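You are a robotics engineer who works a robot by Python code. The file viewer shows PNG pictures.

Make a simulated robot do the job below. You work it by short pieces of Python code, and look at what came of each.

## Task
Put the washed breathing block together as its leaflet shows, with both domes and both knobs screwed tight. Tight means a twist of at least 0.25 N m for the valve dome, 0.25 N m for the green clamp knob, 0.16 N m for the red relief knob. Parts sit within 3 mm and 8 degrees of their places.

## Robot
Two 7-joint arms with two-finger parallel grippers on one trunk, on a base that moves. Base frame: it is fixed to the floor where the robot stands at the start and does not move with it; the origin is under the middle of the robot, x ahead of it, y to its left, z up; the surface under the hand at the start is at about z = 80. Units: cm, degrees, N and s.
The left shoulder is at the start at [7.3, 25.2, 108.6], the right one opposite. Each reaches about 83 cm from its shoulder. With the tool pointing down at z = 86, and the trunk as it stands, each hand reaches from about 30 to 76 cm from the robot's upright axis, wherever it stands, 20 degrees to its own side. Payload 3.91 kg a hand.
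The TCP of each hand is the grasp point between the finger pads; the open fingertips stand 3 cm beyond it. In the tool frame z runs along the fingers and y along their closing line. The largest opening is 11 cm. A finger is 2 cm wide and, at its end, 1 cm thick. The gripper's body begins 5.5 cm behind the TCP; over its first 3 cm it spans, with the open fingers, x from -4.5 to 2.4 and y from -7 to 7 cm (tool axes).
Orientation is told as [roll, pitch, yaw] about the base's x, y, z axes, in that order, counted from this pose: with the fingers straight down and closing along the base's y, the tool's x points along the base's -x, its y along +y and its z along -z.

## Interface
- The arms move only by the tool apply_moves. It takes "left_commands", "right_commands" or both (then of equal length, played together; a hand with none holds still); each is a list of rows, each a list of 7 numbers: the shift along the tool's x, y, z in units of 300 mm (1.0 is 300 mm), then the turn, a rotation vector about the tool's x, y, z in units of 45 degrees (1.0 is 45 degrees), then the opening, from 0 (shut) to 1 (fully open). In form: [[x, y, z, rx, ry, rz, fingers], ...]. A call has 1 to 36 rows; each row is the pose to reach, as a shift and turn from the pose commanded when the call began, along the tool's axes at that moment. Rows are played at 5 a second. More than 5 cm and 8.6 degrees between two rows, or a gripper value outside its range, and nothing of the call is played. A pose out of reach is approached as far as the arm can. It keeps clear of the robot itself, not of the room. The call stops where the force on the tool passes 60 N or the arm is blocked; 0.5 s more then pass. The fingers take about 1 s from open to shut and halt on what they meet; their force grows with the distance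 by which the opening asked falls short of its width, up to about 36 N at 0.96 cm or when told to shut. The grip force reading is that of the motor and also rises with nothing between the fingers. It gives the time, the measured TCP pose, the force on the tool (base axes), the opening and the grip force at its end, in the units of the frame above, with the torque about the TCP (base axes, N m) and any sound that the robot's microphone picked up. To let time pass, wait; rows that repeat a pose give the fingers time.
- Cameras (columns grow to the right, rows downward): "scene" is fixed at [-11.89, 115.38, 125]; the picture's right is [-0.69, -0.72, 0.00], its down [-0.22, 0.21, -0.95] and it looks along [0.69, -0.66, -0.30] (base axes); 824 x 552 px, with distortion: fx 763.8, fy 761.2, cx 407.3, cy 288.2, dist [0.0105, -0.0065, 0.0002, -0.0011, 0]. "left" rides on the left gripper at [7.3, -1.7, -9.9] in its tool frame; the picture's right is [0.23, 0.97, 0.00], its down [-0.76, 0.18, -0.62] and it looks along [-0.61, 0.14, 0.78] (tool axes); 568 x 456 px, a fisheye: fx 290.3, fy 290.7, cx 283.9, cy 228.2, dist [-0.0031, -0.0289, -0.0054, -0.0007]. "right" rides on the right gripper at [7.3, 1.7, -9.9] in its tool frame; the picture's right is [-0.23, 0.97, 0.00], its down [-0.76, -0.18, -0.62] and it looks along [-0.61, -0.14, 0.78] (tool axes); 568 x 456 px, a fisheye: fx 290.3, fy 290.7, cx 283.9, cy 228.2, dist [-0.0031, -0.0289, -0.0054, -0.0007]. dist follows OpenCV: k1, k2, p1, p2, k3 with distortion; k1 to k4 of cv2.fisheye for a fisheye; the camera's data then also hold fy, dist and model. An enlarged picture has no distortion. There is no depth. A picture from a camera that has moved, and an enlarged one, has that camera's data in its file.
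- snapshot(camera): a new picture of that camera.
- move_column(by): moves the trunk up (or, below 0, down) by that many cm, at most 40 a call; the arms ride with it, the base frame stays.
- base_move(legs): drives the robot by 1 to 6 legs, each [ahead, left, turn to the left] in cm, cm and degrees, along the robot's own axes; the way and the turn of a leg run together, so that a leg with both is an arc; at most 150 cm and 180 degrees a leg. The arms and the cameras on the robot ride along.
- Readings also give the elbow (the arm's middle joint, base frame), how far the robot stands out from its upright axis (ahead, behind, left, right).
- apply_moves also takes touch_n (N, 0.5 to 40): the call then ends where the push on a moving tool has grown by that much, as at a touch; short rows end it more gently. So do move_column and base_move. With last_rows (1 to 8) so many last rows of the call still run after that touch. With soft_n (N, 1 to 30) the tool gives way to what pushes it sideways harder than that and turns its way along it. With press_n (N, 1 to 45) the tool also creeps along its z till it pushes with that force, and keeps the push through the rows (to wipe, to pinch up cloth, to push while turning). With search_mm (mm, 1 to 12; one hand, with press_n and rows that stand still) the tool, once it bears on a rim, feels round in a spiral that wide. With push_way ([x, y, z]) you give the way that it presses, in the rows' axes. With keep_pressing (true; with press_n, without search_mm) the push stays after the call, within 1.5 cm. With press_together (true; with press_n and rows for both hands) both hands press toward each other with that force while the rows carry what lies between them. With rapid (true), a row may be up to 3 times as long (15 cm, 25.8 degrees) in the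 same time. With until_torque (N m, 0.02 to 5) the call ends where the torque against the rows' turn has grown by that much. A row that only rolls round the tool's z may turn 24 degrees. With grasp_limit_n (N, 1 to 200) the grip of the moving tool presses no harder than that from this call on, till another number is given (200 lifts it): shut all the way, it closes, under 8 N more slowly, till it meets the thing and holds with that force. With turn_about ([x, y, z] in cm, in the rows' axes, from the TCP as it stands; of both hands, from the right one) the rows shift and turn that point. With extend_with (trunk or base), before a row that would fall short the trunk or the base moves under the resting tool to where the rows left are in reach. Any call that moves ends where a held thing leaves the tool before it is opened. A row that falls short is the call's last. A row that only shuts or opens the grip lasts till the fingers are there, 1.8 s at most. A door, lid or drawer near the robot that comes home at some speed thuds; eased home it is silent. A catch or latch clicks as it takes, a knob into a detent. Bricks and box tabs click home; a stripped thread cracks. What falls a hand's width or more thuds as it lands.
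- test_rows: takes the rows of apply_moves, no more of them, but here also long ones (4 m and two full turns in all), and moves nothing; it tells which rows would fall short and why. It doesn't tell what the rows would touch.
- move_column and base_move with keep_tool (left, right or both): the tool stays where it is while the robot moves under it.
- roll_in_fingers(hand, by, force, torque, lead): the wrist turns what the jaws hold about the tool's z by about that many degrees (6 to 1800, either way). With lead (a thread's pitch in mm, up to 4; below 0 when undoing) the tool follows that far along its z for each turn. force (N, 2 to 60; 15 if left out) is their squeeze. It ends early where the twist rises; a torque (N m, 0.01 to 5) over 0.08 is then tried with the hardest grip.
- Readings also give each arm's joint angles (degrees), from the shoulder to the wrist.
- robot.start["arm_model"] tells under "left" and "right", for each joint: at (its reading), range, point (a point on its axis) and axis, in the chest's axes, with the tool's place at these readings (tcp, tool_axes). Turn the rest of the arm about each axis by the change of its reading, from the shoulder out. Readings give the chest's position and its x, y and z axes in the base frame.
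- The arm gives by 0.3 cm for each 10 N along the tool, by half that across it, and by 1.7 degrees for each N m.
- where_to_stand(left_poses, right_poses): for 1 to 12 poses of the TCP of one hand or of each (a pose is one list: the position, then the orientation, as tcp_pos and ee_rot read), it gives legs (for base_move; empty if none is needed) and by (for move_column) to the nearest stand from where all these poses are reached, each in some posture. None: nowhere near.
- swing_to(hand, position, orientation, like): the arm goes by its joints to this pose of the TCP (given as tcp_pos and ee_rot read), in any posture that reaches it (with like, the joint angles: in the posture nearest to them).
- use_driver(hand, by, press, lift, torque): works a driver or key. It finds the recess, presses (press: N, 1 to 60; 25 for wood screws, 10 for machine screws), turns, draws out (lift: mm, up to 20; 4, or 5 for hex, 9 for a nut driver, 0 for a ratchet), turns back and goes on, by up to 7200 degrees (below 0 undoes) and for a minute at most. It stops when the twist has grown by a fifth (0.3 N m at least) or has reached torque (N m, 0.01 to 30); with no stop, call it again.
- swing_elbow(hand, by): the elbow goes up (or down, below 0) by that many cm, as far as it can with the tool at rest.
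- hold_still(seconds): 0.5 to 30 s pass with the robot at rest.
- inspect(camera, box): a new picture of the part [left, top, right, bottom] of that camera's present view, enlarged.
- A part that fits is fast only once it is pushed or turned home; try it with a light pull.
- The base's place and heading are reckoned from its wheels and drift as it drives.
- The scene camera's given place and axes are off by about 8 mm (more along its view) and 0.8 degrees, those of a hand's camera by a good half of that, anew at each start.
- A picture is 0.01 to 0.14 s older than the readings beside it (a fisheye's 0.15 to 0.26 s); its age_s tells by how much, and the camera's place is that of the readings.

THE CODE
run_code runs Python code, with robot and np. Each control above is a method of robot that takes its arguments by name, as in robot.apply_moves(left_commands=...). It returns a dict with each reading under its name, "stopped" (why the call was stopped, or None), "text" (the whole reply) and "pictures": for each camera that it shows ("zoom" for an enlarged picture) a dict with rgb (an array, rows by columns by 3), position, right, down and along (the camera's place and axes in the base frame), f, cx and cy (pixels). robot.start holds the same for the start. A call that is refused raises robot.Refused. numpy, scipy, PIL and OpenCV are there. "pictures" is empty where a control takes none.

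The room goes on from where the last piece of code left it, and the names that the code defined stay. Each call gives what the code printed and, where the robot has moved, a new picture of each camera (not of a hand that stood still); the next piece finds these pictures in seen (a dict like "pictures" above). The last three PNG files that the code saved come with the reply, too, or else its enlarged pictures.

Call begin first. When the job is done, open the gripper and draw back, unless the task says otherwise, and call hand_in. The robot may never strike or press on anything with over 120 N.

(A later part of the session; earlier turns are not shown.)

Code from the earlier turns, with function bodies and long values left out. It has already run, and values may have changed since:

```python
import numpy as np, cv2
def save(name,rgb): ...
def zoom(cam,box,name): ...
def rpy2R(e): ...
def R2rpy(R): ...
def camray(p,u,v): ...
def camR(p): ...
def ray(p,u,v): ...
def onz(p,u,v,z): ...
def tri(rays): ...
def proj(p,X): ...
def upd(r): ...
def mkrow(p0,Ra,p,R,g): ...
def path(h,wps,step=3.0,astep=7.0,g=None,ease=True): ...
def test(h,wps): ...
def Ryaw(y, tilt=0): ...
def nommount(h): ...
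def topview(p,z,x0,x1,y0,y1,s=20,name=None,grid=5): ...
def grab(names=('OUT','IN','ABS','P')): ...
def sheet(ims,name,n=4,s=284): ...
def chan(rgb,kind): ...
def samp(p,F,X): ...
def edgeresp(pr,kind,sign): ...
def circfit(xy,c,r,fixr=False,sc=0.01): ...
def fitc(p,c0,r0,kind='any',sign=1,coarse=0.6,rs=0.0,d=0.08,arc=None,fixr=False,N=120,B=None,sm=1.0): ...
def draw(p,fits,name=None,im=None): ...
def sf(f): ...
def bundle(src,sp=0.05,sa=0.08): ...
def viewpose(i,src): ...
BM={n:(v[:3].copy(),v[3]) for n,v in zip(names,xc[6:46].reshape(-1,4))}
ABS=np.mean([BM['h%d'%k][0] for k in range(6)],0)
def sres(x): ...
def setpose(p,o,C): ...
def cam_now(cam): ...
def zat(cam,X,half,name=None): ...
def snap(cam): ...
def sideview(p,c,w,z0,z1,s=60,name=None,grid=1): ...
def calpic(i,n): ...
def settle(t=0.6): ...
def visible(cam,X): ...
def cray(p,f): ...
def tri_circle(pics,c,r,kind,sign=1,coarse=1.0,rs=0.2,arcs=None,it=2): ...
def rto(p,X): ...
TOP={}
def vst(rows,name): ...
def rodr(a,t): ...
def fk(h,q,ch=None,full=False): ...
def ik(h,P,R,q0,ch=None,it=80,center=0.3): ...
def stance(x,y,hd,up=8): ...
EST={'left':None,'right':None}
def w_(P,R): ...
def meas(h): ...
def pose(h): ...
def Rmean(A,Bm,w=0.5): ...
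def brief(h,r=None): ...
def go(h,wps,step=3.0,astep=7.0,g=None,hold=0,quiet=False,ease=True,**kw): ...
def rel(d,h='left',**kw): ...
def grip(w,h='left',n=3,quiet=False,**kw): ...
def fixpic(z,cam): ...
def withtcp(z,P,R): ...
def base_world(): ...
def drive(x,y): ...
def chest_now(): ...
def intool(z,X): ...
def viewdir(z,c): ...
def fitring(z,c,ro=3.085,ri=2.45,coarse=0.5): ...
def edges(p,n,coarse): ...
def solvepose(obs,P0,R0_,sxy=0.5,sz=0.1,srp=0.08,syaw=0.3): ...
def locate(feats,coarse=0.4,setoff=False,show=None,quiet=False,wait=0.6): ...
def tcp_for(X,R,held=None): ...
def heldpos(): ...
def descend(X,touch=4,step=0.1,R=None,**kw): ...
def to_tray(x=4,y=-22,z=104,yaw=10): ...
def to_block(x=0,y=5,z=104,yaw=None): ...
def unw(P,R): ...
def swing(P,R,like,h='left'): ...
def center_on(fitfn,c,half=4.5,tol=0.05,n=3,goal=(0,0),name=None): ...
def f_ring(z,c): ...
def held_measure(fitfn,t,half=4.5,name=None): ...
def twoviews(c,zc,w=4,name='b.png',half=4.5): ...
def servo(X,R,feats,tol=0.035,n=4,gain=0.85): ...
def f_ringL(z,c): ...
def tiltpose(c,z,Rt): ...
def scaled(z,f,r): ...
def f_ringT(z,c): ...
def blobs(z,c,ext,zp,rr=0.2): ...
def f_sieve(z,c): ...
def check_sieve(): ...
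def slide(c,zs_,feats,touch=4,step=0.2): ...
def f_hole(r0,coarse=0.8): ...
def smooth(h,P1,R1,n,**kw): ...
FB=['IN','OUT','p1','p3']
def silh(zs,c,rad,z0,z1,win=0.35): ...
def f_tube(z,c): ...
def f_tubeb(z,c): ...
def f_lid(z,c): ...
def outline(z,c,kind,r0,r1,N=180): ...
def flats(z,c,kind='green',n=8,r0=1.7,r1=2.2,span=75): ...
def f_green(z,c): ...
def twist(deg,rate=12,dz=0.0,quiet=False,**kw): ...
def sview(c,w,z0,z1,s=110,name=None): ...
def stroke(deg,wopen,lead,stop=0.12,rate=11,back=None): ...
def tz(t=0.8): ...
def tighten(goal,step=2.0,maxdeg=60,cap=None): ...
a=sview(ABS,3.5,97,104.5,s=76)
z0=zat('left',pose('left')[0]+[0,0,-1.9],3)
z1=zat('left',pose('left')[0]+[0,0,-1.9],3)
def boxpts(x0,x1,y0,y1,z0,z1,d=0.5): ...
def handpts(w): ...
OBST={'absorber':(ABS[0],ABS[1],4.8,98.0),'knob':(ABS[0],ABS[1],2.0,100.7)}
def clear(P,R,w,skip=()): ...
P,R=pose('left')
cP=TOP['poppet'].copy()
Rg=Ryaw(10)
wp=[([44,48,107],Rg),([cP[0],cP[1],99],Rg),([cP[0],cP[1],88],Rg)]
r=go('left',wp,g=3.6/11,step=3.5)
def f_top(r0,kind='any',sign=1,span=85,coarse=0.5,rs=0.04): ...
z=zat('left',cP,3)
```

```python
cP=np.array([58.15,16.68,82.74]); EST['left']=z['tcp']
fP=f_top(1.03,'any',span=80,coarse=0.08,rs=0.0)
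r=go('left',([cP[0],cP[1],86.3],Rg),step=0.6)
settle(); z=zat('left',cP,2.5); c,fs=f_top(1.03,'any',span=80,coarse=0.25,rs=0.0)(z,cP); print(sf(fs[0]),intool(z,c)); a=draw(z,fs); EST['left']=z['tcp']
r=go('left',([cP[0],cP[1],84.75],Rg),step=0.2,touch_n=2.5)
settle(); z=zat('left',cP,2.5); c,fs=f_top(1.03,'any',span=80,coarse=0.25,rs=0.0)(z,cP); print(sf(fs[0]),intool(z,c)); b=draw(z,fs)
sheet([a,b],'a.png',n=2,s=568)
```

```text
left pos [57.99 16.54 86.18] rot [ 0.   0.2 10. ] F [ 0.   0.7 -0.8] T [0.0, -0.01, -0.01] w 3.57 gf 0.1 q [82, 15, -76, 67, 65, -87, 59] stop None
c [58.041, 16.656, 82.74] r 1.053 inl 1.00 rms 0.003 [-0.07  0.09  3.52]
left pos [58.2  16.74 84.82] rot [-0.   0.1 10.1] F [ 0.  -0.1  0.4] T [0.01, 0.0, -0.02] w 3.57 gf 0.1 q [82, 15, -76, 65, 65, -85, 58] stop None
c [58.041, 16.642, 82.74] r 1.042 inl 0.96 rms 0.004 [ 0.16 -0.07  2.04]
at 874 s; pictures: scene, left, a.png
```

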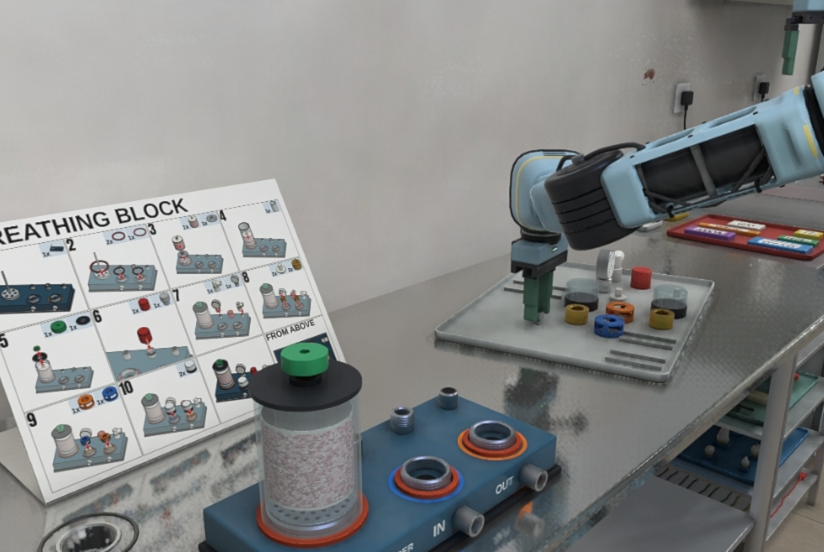

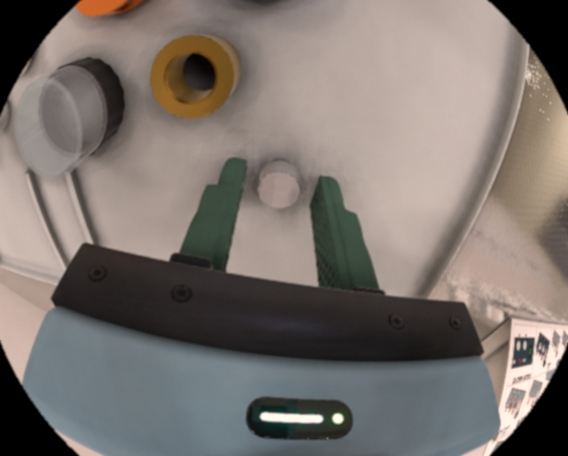

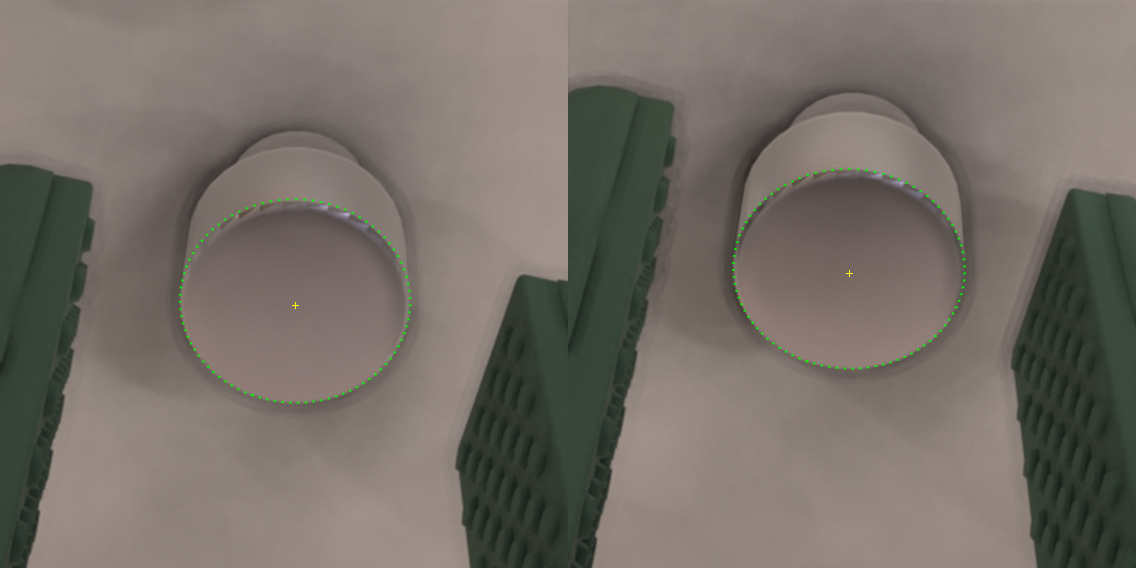

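```python
fP=f_top(1.04,'any',span=80,coarse=0.25,rs=0.0)
cP,t=center_on(fP,c-[0,0,0.04],half=2.5,tol=0.07)
grip(0,n=7,grasp_limit_n=22); settle()
cP,t=center_on(fP,cP,half=2.5,n=1)
P,R=pose('left'); r=smooth('left',P+[0,0,5],R,8)
tP=held_measure(fP,t,half=2.5); HELD=tP+np.array([0,0,2.26])
c2=BM['p2'][0]; Rk=Ryaw(45); print(clear([c2[0],c2[1],90],Rk,4))
wp=[([54,22,98],Rg),([45,48,99],Rk),(tcp_for([c2[0],c2[1],92],Rk),Rk)]
for (P,R),n in zip(wp,(8,14,12)):
    r=smooth('left',P,R,n,quiet=True)
    if r.get('stopped') or r.get('short'): break
locate(FB); r=go('left',(tcp_for([c2[0],c2[1],88.2],Rk),Rk),step=0.8); locate(FB)
X=[c2[0],c2[1],87.35]; r=smooth('left',tcp_for(X,Rk),Rk,6); e=servo(X,Rk,FB,tol=0.03,n=3)
tP2=held_measure(fP,tP,half=2.5)
twoviews(c2,88,w=3,name='a.png',half=3)
```

```text
part at [58.08 16.65 82.7 ] in tool [0.133, -0.065, 2.085] [(np.float64(1.041), np.float64(1.0))]
  part at [58.12 16.7  82.7 ] in tool [0.057, -0.012, 2.083] [(np.float64(1.041), np.float64(0.98))]
left pos [58.15 16.71 84.77] rot [ 0.1  0.1 10. ] F [-0.1  0.2  0.8] T [-0.01, 0.0, 0.01] w 1.98 gf 19.5 q [82, 14, -76, 64, 65, -85, 58] stop None
  part at [58.08 16.67 82.7 ] in tool [0.046, -0.016, 2.075] [(np.float64(1.024), np.float64(0.94))]
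left pos [58.07 16.84 89.83] rot [ 0.1  0.1 10. ] F [ 0.1  0.  -0.7] T [0.01, -0.02, 0.01] w 1.98 gf 19.1 q [85, 16, -74, 70, 66, -91, 60] stop None
  held [0.047, -0.009, 2.075] [(1.029, 0.81)]
{'absorber': 5.7, 'knob': 8.5}
loc [('IN', np.float64(1.0)), ('OUT', np.float64(0.81)), ('p3', np.float64(1.0))] corr [-0.12  0.05  0.07  0.01  0.03  0.07] rms 0.006 P [42.353, 62.727, 96.346] rot [ 0.04 -0.04 44.88]
left pos [42.22 62.77 92.41] rot [ 0.1  0.1 45.3] F [ 0.6  0.9 -0.7] T [-0.04, -0.01, -0.01] w 1.98 gf 19.3 q [64, 82, -59, 93, 84, -79, 55] stop None
loc [('IN', np.float64(1.0)), ('OUT', np.float64(0.83)), ('p3', np.float64(1.0))] corr [-0.06  0.01  0.01 -0.04  0.02  0.06] rms 0.006 P [42.237, 62.826, 92.405] rot [ 0.1   0.   45.37]
left pos [42.42 62.64 91.73] rot [ 0.1  0.1 44.7] F [-0.5  0.2 -0.2] T [-0.02, 0.01, 0.01] w 1.98 gf 19.5 q [64, 82, -59, 92, 84, -78, 55] stop None
  servo err [-0.029, 0.083, -0.064] ang [-0.07 -0.08  0.11]
  servo err [0.001, 0.031, -0.056] ang [-0.11 -0.08  0.09]
  servo err [-0.005, 0.043, -0.055] ang [-0.1  -0.07  0.11]
  held [0.012, -0.001, 2.076] [(0.994, 0.6)]
at 898 s; pictures: scene, left, a.png
```

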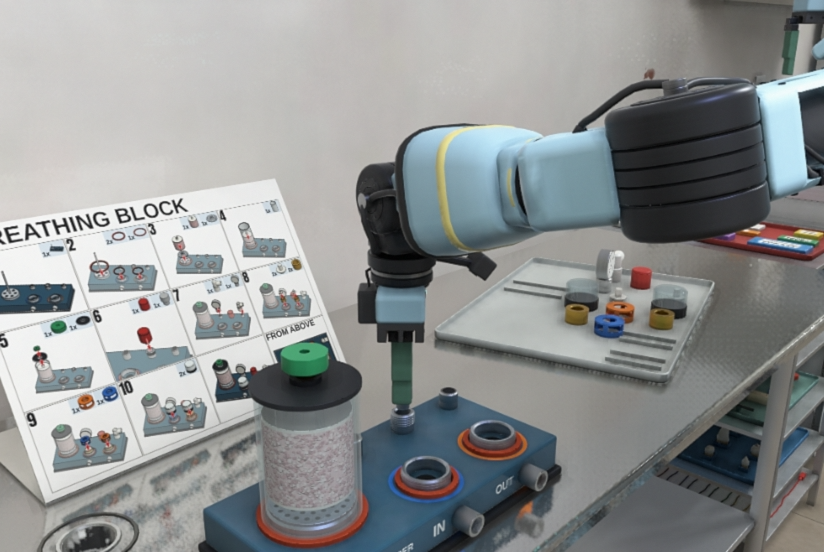

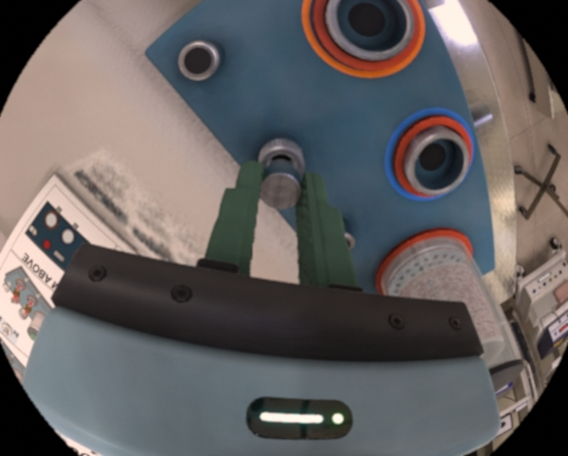

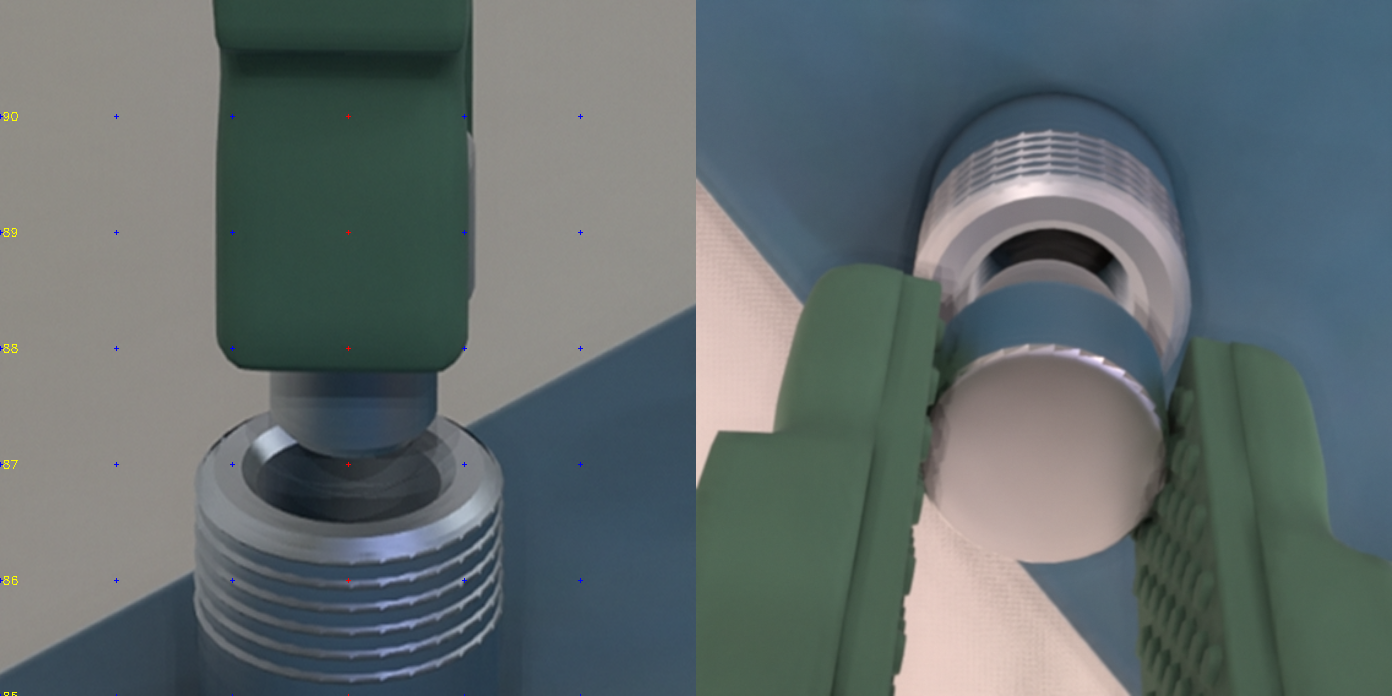

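```python
r=descend([c2[0],c2[1],85.3],touch=4,step=0.06)
locate(FB); h=heldpos(); print(h)
if h[2]<86.0:
    grip(3.2,n=4); rel([0,0,6],step=1.2)
sview(c2,3,84,90,s=116,name='a.png')
```

```text
left pos [42.44 62.74 90.24] rot [ 0.1  0.1 44.7] F [ 0.8 -0.5  0. ] T [-0.05, -0.02, -0.02] w 1.98 gf 19.3 q [68, 82, -66, 92, 84, -75, 55] stop stopped in row 32 (left hand): the force on the tool changed by as much as was asked; the commanded pose now lies on the row's line, as far along as the tool got
   >> stopped in row 32 (left hand): the force on the tool changed by as much as was asked; the commanded pose now lies on the row's line, as far along as the tool got
  held bottom at [42.4 62.7 85.9]
loc [('IN', np.float64(0.86)), ('OUT', np.float64(0.87)), ('p3', np.float64(1.0))] corr [-0.12  0.01  0.01 -0.01  0.03  0.14] rms 0.006 P [42.323, 62.762, 90.204] rot [ 0.06 -0.02 44.9 ]
[42.29 62.73 85.87]
left pos [42.44 62.76 90.25] rot [ 0.1  0.1 44.7] F [ 0.   0.4 -0.9] T [0.01, 0.0, -0.03] w 3.18 gf 0.1 q [68, 82, -66, 92, 84, -75, 55] stop None
left pos [42.4  62.8  96.21] rot [ 0.1  0.  44.7] F [-0.4 -0.6 -0.1] T [0.02, -0.02, -0.02] w 3.18 gf 0.0 q [73, 84, -62, 94, 86, -83, 55] stop None
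at 908 s; pictures: scene, left, a.png
```

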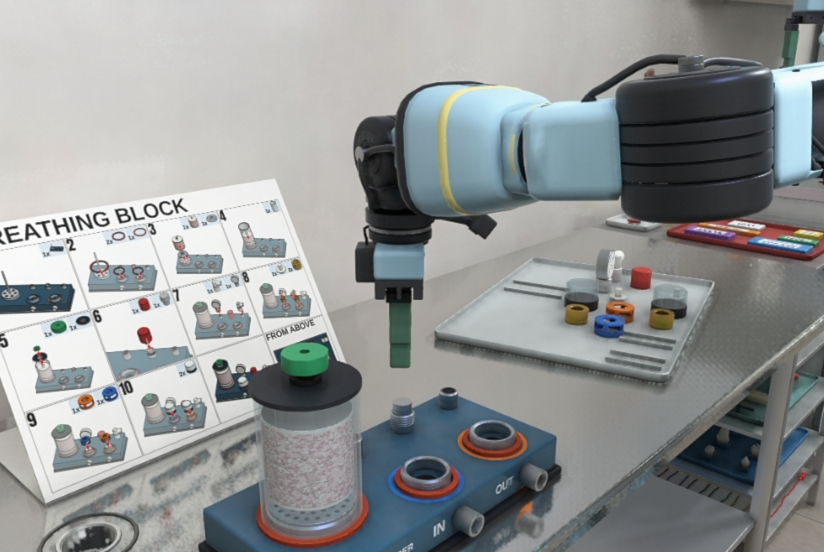

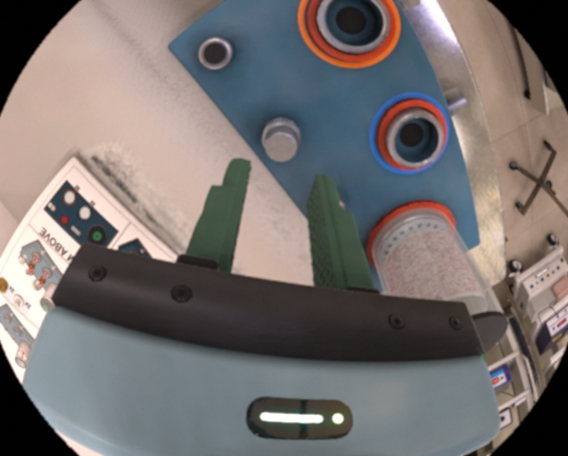

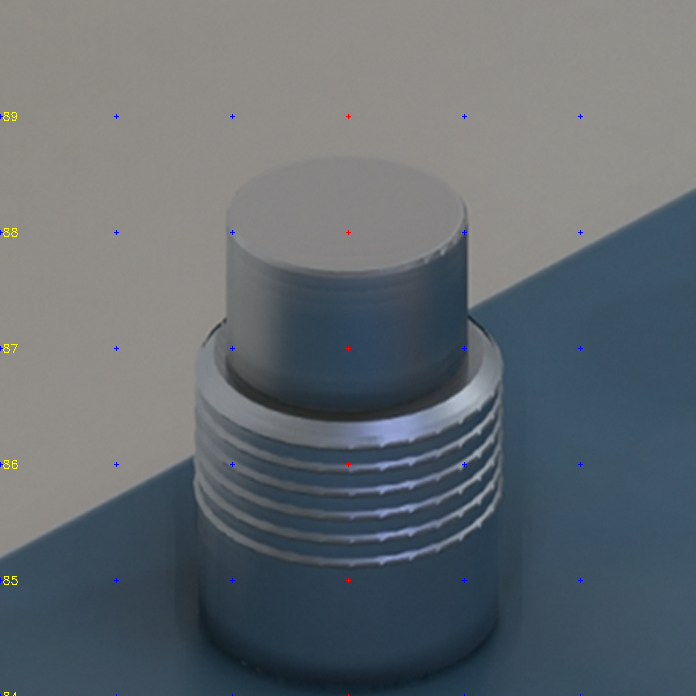

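```python
OBST['p2']=(c2[0],c2[1],1.35,88.2)
to_tray(4,-26,z=104,yaw=17)
cK=TOP['red'].copy(); Rg=Ryaw(17)
wp=[([cK[0]-1,cK[1]+3,100],Rg),([cK[0],cK[1],93],Rg)]
print(test('left',wp+[([cK[0],cK[1],84.5],Rg)]))
r=go('left',wp,g=5.2/11,step=3); print(r['left_elbow']); settle()
z=zat('left',cK,11); topview(z,83.8,50,68,-20,0,40,'b.png',grid=1)
fK=f_top(1.82,'red',span=80,coarse=0.7,rs=0.05)
cK,t=center_on(fK,cK-[0,0,0.2],half=3.5,n=1,name='a.png')
```

```text
base [  4.19 -25.62  -0.33]
left pos [ 46.29  16.28 103.91] rot [-0.2 -0.3 16.9] F [0.  0.5 0.4] T [0.0, 0.03, -0.03] w 3.18 gf 0.0 q [82, 74, -57, 110, 86, -100, 51] stop None
every row is in reach
left pos [ 56.31 -13.17  93.13] rot [ 0.   0.  17.1] F [ 0.4  0.6 -0.2] T [0.0, 0.0, -0.02] w 5.19 gf 0.1 q [85, 26, -73, 86, 70, -95, 74] stop None
[36.81, 11.07, 110.42]
  part at [ 56.64 -13.33  83.61] in tool [-0.201, -0.232, 9.492] [(np.float64(1.85), np.float64(1.0))]
at 921 s; pictures: scene, right, left, b.png, a.png
```

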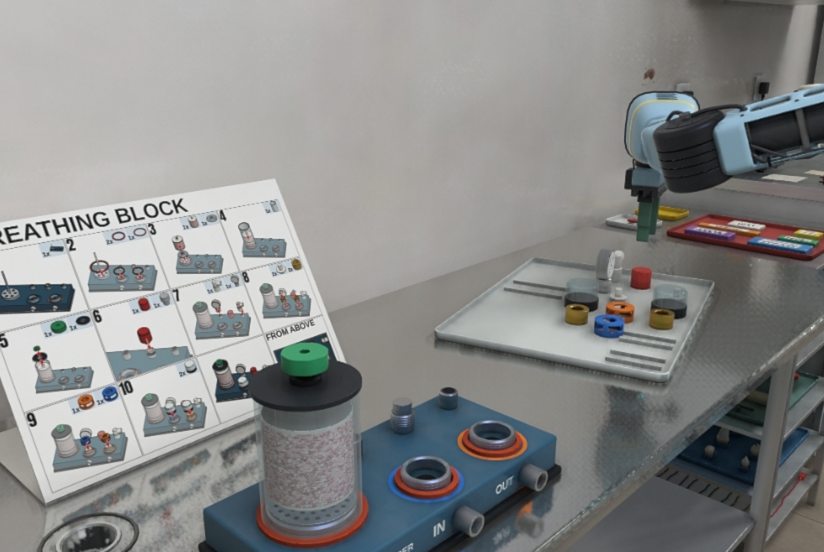

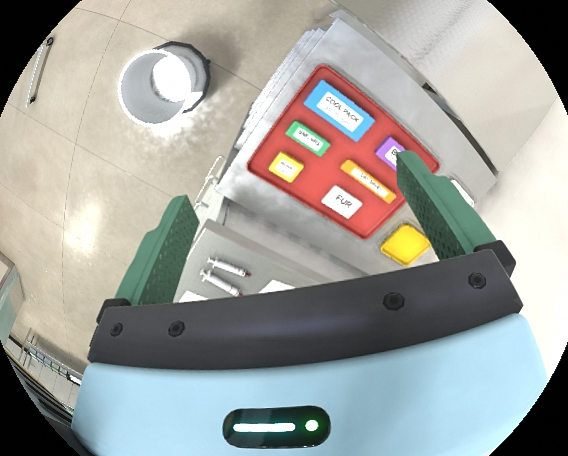

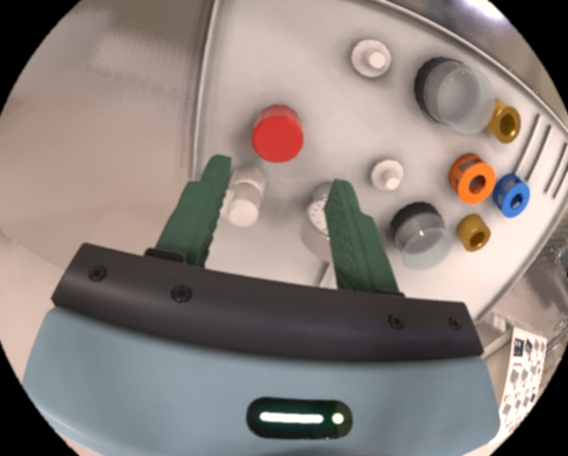

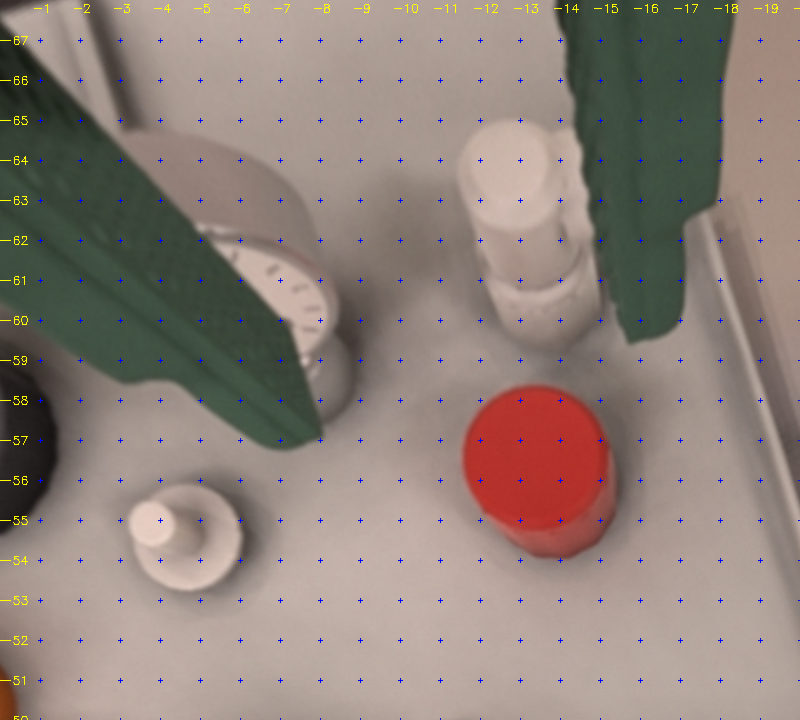

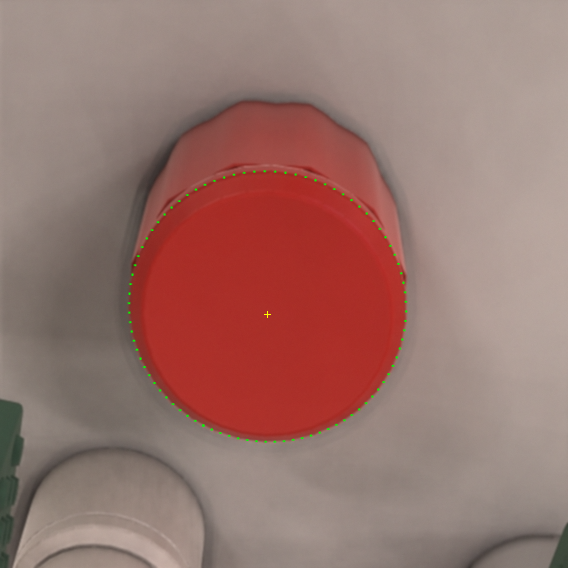

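```python
fK=f_top(1.84,'red',span=80,coarse=0.4,rs=0.03)
r=go('left',([cK[0],cK[1],87.6],Rg),step=1.0)
cK,t=center_on(fK,cK,half=3.5,tol=0.07)
P,R=pose('left'); r=go('left',([P[0],P[1],84.5],R),step=0.25,touch_n=2.5)
cK,t=center_on(fK,cK,half=3.5,tol=0.07)
assert not r['stopped']
grip(0,n=6,grasp_limit_n=200); settle()
cK,t=center_on(fK,cK,half=3.5,n=1)
P,R=pose('left'); r=smooth('left',P+[0,0,10],R,10)
tK=held_measure(fK,t,half=3.5); HELD=tK+np.array([0,0,3.17])
def drive_ok(x,y):
    r=drive(x,y); assert not r['stopped'],r['stopped']; settle(1.0); return r
def to_block(x=2,y=5,z=102,yaw=None,n=16):
    P,R=pose('left'); bx,by,_=base_world()
    if P[2]<z-6: smooth('left',[P[0],P[1],z-3],R,8,quiet=True)
    smooth('left',[bx+42,by+38,z],R if yaw is None else Ryaw(yaw),n,quiet=True)
    drive_ok(x,y)
to_block(yaw=30)
tK2=held_measure(fK,tK,half=3.5)
r=smooth('left',tcp_for([c2[0],c2[1],93],Rk),Rk,14)
locate(FB,coarse=1.0,setoff=True)
r=go('left',(tcp_for([c2[0],c2[1],89.4],Rk),Rk),step=0.8); locate(FB)
X=[c2[0],c2[1],88.6]; r=smooth('left',tcp_for(X,Rk),Rk,6); e=servo(X,Rk,FB,tol=0.03,n=3)
twoviews(c2,89,w=3.5,name='a.png',half=3.5)
zs=zat('scene',[c2[0],c2[1],89],6); silh(zs,c2,1.83,88.9,90.5,0.2)
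```

```text
left pos [ 56.71 -13.5   87.54] rot [ 0.   0.  17.1] F [0.3 0.  0.5] T [0.01, 0.0, 0.01] w 5.19 gf 0.0 q [81, 24, -76, 82, 66, -89, 72] stop None
  part at [ 56.64 -13.46  83.61] in tool [-0.003, 0.084, 3.927] [(np.float64(1.846), np.float64(1.0))]
  part at [ 56.64 -13.46  83.61] in tool [0.003, 0.076, 3.932] [(np.float64(1.849), np.float64(1.0))]
  part at [ 56.66 -13.4   83.61] in tool [0.05, -0.103, 3.881] [(np.float64(1.838), np.float64(1.0))]
left pos [ 56.53 -13.18  84.6 ] rot [ 0.   0.  17.1] F [ 0.1 -0.1 -0.8] T [-0.01, 0.0, -0.01] w 5.19 gf 0.1 q [79, 24, -77, 79, 64, -86, 71] stop None
  part at [ 56.55 -13.37  83.61] in tool [0.057, -0.123, 0.987] [(np.float64(1.842), np.float64(0.94))]
  part at [ 56.61 -13.29  83.61] in tool [0.003, 0.016, 1.013] [(np.float64(1.843), np.float64(0.87))]
left pos [ 56.64 -13.26  84.58] rot [ 0.   0.  17.1] F [ 0.   0.  -0.8] T [0.0, 0.03, 0.0] w 3.61 gf 36.3 q [79, 23, -77, 79, 64, -86, 71] stop None
  part at [ 56.71 -13.31  83.61] in tool [-0.084, -0.042, 1.003] [(np.float64(1.757), np.float64(0.89))]
left pos [ 56.63 -13.51  94.63] rot [-0.1  0.  17.1] F [-0.7  0.1  0.6] T [-0.02, 0.01, -0.01] w 3.61 gf 36.2 q [86, 25, -73, 86, 71, -96, 75] stop None
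  held [-0.02, -0.012, 1.003] [(1.818, 0.75)]
base [ 2.1   5.23 -0.33]
left pos [ 44.12  42.77 101.94] rot [ 0.1 -0.1 29.9] F [-0.2  0.1  0.1] T [-0.04, -0.02, -0.05] w 3.61 gf 35.3 q [82, 71, -61, 113, 84, -98, 71] stop None
  held [-0.016, -0.011, 1.003] [(1.822, 0.7)]
left pos [42.4  62.81 97.26] rot [-0.2  0.  44.5] F [0.2 0.5 0.5] T [-0.01, 0.04, 0.03] w 3.61 gf 35.5 q [72, 85, -61, 91, 87, -84, 50] stop None
loc [('IN', np.float64(1.0)), ('OUT', np.float64(0.79)), ('p3', np.float64(1.0))] corr [-0.11  0.1   0.02 -0.05  0.04 -0.07] rms 0.006 P [42.226, 62.914, 97.217] rot [-0.21 -0.11 44.64]
left pos [42.26 62.59 93.64] rot [ 0.4 -0.1 45.1] F [-0.5  0.3 -0.9] T [0.02, 0.01, -0.03] w 3.61 gf 36.0 q [69, 84, -63, 90, 86, -80, 52] stop None
loc [('IN', np.float64(1.0)), ('OUT', np.float64(0.83)), ('p3', np.float64(1.0))] corr [ 0.06  0.04  0.   -0.06  0.03  0.04] rms 0.006 P [42.279, 62.658, 93.643] rot [ 0.37 -0.04 45.15]
left pos [42.17 62.68 92.69] rot [-0.1  0.  45.1] F [-0.6  0.4  0. ] T [-0.02, 0.01, 0.0] w 3.61 gf 35.8 q [68, 84, -63, 90, 86, -78, 51] stop None
  servo err [-0.026, -0.036, 0.061] ang [ 0.09  0.09 -0.15]
  servo err [-0.032, -0.035, 0.054] ang [ 0.1   0.09 -0.15]
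  servo err [0.043, 0.032, 0.059] ang [ 0.1   0.12 -0.15]
  silhouette z 88.9-90.5: offset 0.106 radius 1.876  right dir [-0.69 -0.72]
at 958 s; pictures: scene, right, left, a.png
```

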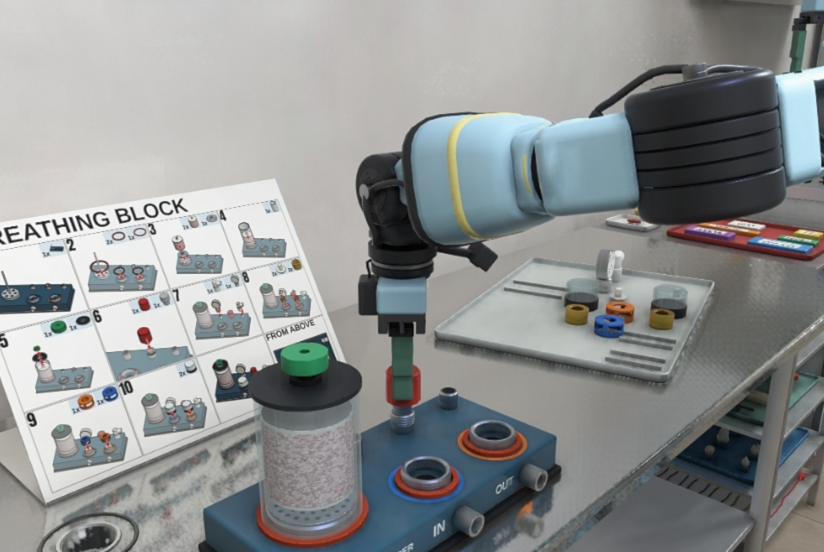

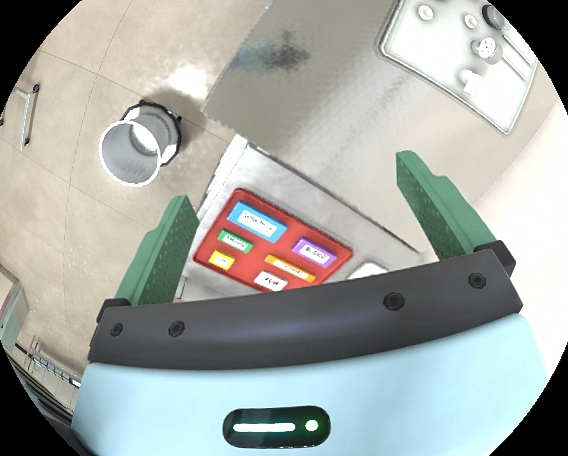

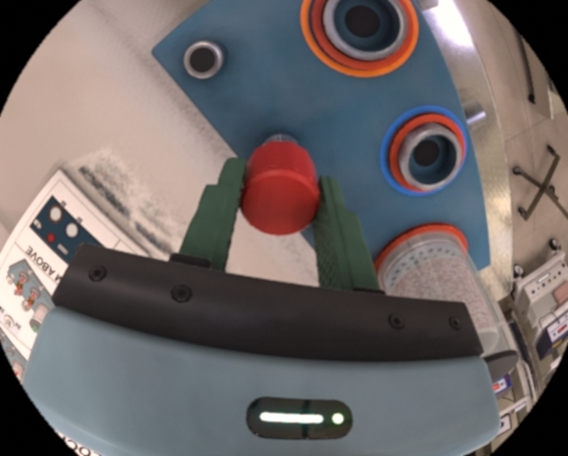

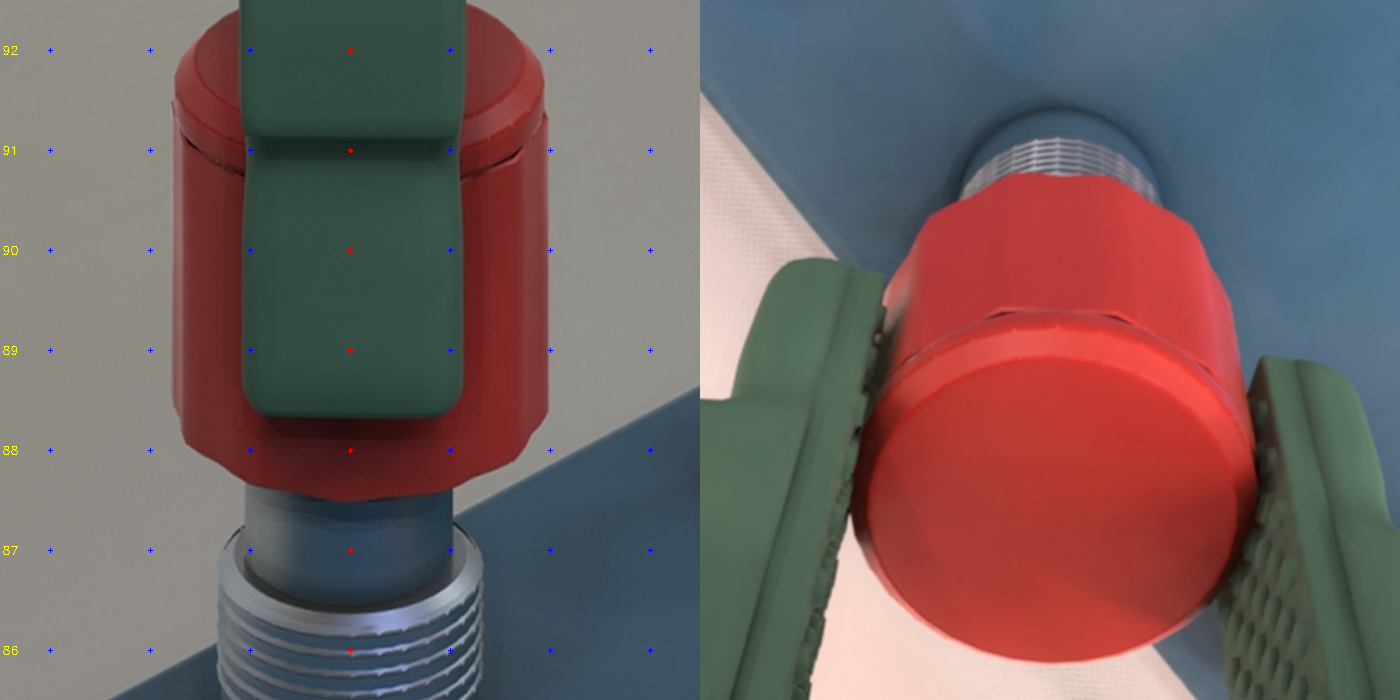

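```python
HELD=HELD+np.array([0.05,0,0])
r=descend([c2[0],c2[1],87.3],touch=3,step=0.1); locate(FB,quiet=True); print(heldpos())
zs=zat('scene',[c2[0],c2[1],89],6); silh(zs,c2,1.83,87.8,89.3,0.2)
if not r['stopped']:
    r=descend([c2[0],c2[1],84.8],touch=3,step=0.07); locate(FB,quiet=True); print(heldpos())
settle(1); brief('left')
sview(c2,3.5,83.5,91,s=100,name='a.png')
```

```text
left pos [42.02 62.61 91.46] rot [-0.1  0.  45.1] F [ 0.1  0.6 -1.2] T [0.02, 0.01, 0.01] w 3.61 gf 35.6 q [67, 83, -64, 89, 86, -76, 51] stop None
  held bottom at [42.28 62.7  87.3 ]
[42.29 62.72 87.28]
  silhouette z 87.8-89.3: offset -0.026 radius 1.879  right dir [-0.69 -0.72]
left pos [42.19 62.72 90.65] rot [ 0.   0.  45.1] F [-1.1 -0.2  0.7] T [0.03, 0.08, -0.02] w 3.61 gf 35.8 q [66, 82, -64, 88, 85, -75, 51] stop stopped in row 15 (left hand): the force on the tool changed by as much as was asked; the commanded pose now lies on the row's line, as far along as the tool got
   >> stopped in row 15 (left hand): the force on the tool changed by as much as was asked; the commanded pose now lies on the row's line, as far along as the tool got
  held bottom at [42.18 62.69 86.48]
[42.26 62.7  86.49]
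left pos [42.19 62.72 90.65] rot [ 0.  0. 45.] F [0.  0.4 0.2] T [0.06, 0.03, -0.04] w 3.61 gf 35.8 q [66, 82, -64, 88, 85, -75, 51] stop None
at 966 s; pictures: scene, left, a.png
```

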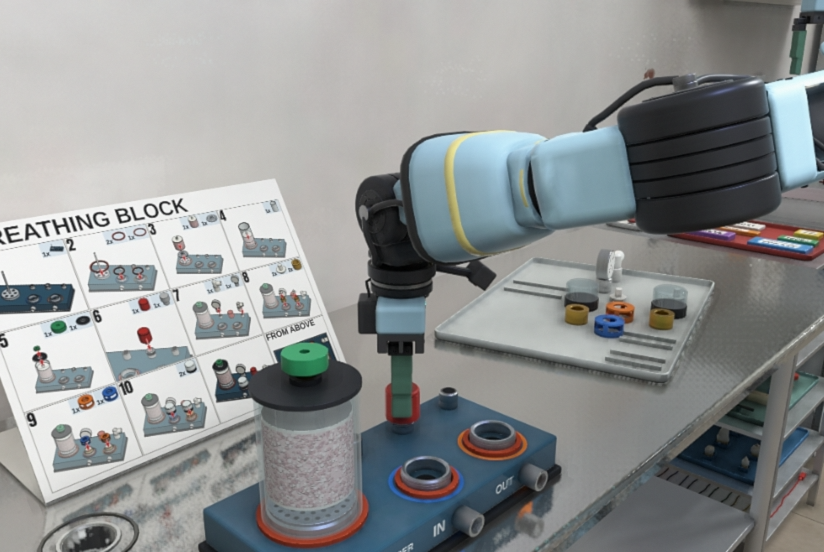

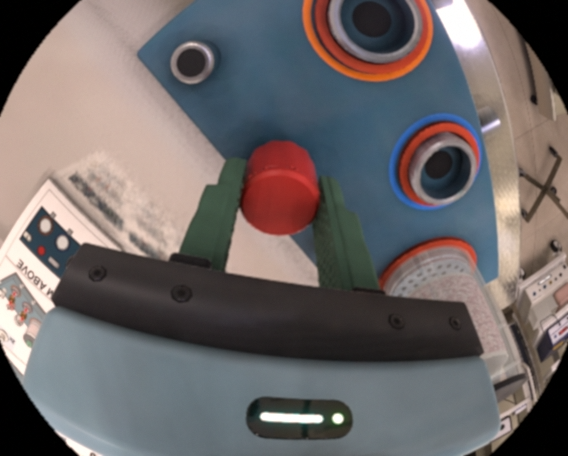

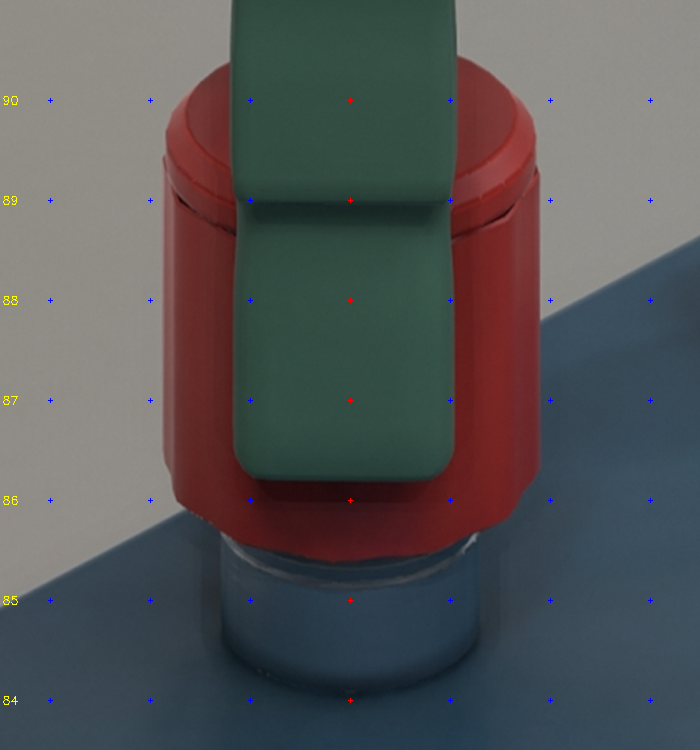

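```python
print([min(clear([c2[0],c2[1],89.5],Ryaw(y),5,skip=('p2',)).values()) for y in range(-150,160,30)])
r=twist(180,rate=10,press_n=3,until_torque=0.12); settle(1); brief('left')
sview(c2,3.5,83.5,91,s=100,name='a.png')
```

```text
[5.8, 4.4, 1.3, 2.3, 6.4, 5.7, 5.8, 6.4, 7.7, 7.8, 7.0]
left pos [42.06 62.67 90.5 ] rot [  -0.1   -0.1 -135. ] F [-0.7  2.9  2.8] T [0.0, 0.01, 0.03] w 3.62 gf 35.2 q [62, 82, -59, 88, 84, -76, -129] stop None
left pos [42.06 62.67 90.49] rot [  -0.1    0.  -135.1] F [-0.7  3.1  3.9] T [0.05, 0.02, 0.04] w 3.62 gf 35.6 q [62, 82, -59, 88, 84, -76, -129] stop None
at 972 s; pictures: scene, left, a.png
```

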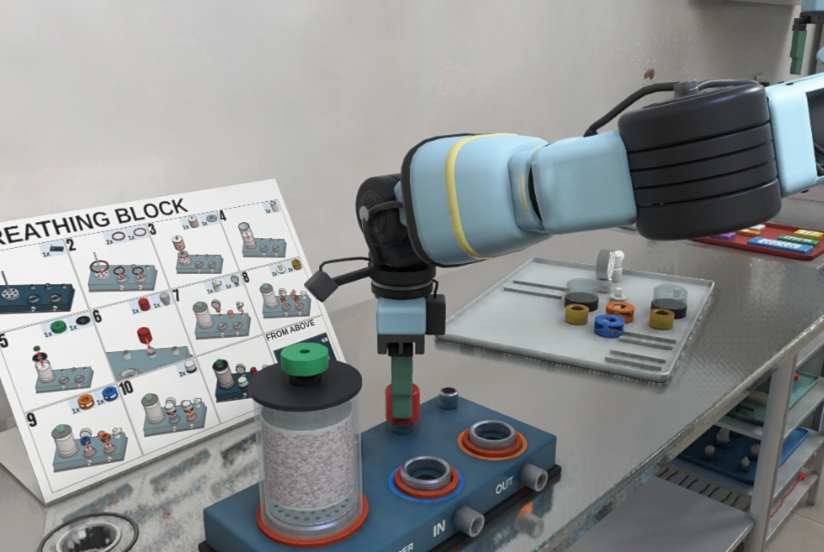

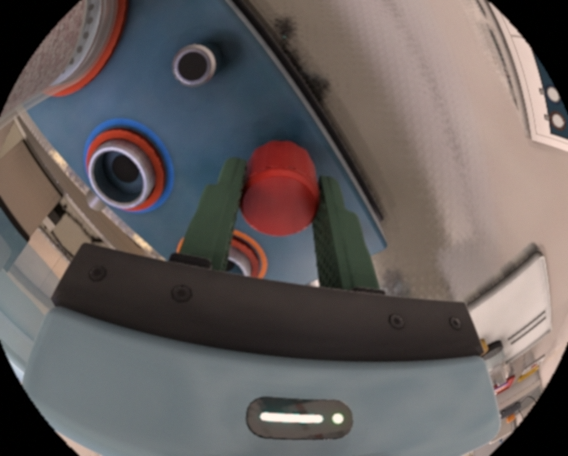

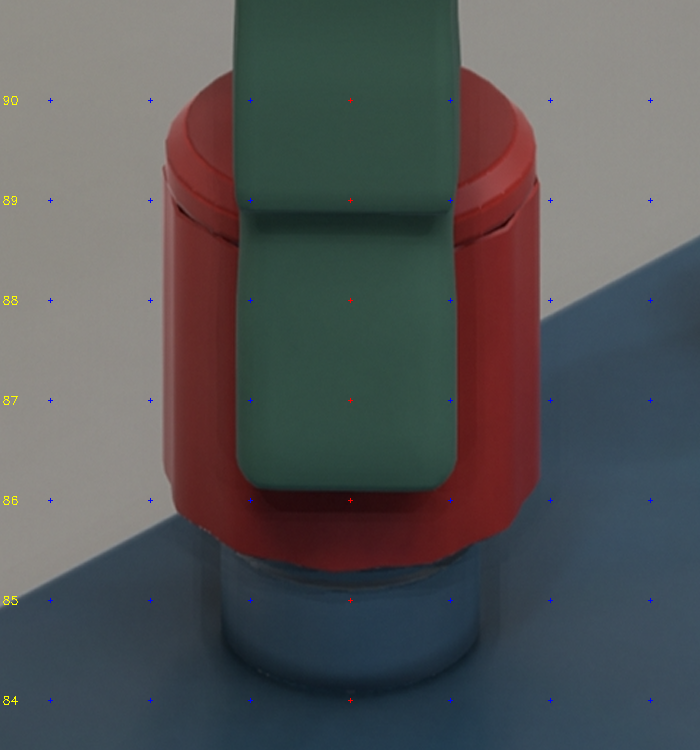

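```python
grip(4.8,n=3,quiet=True); rel([0,0.03,0.08],hold=1,quiet=True)
r=stroke(180,4.8,0.2,stop=0.09,rate=8,back=275)
for k in range(5):
    if r['stopped']: break
    r=stroke(180,4.8,0.2,stop=0.09,rate=8)
settle(1); brief('left')
sview(c2,3.5,83.5,91,s=100,name='a.png')
```

```text
gripped F [1.0, 1.2, 0.8] T [0.0, -0.02, -0.03] w 3.66
left pos [41.98 62.83 90.44] rot [  0.2   0.3 -40. ] F [-1.6  0.3  0.5] T [0.17, 0.16, 0.02] w 3.66 gf 36.2 q [57, 82, -53, 88, 84, -77, -34] stop None
 gripped F [-1.7, 0.2, 0.2] T [0.01, 0.0, -0.03] w 3.65
left pos [42.14 62.73 90.32] rot [ -0.1   0.  -39.8] F [ 1.9 -0.8  0. ] T [0.0, 0.05, 0.05] w 3.65 gf 36.1 q [61, 82, -58, 88, 84, -76, -34] stop None
 gripped F [-0.1, 0.2, -0.2] T [0.01, 0.02, -0.03] w 3.65
left pos [42.08 62.55 90.23] rot [  0.1   0.1 -39.8] F [-1.2  2.   0.1] T [0.01, 0.01, 0.02] w 3.65 gf 36.5 q [61, 82, -58, 88, 84, -76, -34] stop None
 gripped F [0.6, 0.5, 0.4] T [0.0, 0.03, -0.02] w 3.65
left pos [42.11 62.72 90.17] rot [  0.1   0.2 -40. ] F [-1.3  1.3 -0.2] T [0.2, 0.17, 0.03] w 3.65 gf 36.4 q [60, 82, -57, 88, 84, -76, -34] stop None
 gripped F [0.0, 0.5, 0.2] T [0.0, 0.01, -0.03] w 3.66
left pos [42.1  62.73 89.95] rot [  0.    0.1 -40.2] F [-3.1  1.9 -0.3] T [0.05, 0.01, 0.0] w 3.66 gf 35.7 q [59, 82, -55, 88, 84, -76, -34] stop None
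 gripped F [0.1, -0.9, 0.8] T [-0.02, -0.01, -0.03] w 3.67
left pos [42.08 62.62 89.97] rot [  0.1   0.  -40. ] F [-0.2  1.4  0. ] T [0.12, 0.01, 0.04] w 3.67 gf 35.4 q [57, 82, -54, 88, 84, -76, -34] stop None
left pos [42.08 62.62 89.97] rot [  0.1  -0.1 -40. ] F [-1.1  0.2 -0.4] T [0.11, 0.04, -0.07] w 3.65 gf 36.0 q [57, 82, -54, 88, 84, -76, -34] stop None
at 1036 s; pictures: scene, left, a.png
```

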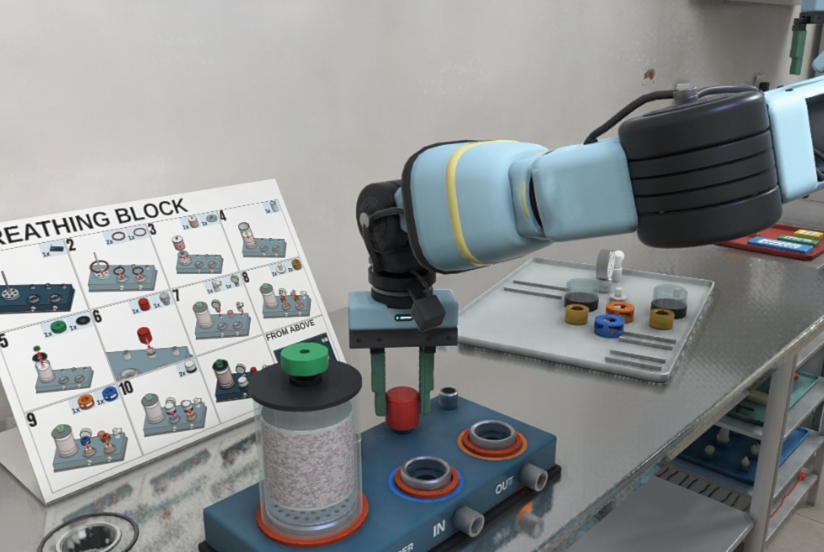

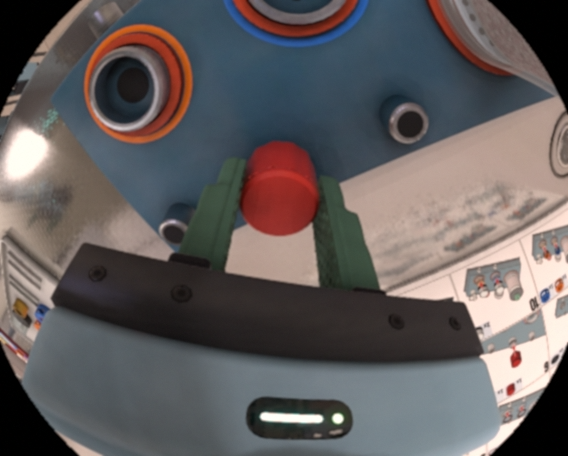

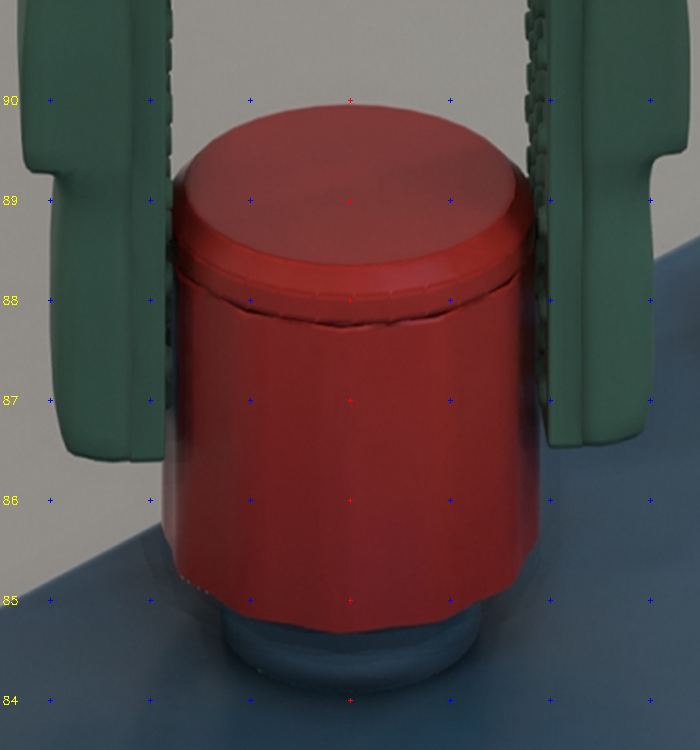

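```python
import inspect as _i
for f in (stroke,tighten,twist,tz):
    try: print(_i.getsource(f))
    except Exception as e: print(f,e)
print(pose('left'))
r=stroke(180,4.8,0.2,stop=0.09,rate=8)
print(type(r))
print(pose('left'))
```

```text
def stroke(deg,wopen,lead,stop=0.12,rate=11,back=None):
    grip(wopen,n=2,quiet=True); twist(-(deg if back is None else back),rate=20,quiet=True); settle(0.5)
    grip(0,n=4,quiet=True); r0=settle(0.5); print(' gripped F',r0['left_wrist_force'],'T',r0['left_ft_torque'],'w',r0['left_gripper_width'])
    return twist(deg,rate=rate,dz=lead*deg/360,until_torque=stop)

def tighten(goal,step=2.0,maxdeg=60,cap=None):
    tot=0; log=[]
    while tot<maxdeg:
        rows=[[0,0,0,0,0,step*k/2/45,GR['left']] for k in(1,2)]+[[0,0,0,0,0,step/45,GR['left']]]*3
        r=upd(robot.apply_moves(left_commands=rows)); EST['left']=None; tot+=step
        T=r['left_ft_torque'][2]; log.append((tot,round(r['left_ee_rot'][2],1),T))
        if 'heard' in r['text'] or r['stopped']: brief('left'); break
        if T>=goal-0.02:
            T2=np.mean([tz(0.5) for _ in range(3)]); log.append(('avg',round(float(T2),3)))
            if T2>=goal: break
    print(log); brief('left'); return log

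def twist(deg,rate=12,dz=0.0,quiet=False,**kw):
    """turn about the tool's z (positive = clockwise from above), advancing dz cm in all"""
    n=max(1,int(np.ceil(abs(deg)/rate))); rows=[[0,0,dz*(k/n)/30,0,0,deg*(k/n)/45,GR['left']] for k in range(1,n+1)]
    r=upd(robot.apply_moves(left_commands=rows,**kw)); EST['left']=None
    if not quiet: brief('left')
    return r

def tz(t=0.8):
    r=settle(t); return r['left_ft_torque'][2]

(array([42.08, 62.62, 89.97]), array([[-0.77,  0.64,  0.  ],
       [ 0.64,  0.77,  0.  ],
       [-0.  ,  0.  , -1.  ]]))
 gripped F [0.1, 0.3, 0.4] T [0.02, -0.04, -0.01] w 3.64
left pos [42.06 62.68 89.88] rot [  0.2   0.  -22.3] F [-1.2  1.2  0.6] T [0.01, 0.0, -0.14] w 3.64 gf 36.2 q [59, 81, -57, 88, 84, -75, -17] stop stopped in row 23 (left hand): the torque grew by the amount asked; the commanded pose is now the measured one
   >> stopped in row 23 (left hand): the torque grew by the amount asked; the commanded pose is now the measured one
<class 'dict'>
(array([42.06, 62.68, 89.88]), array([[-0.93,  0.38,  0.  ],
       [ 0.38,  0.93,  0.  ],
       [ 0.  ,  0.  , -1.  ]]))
at 1046 s; pictures: scene, left
```

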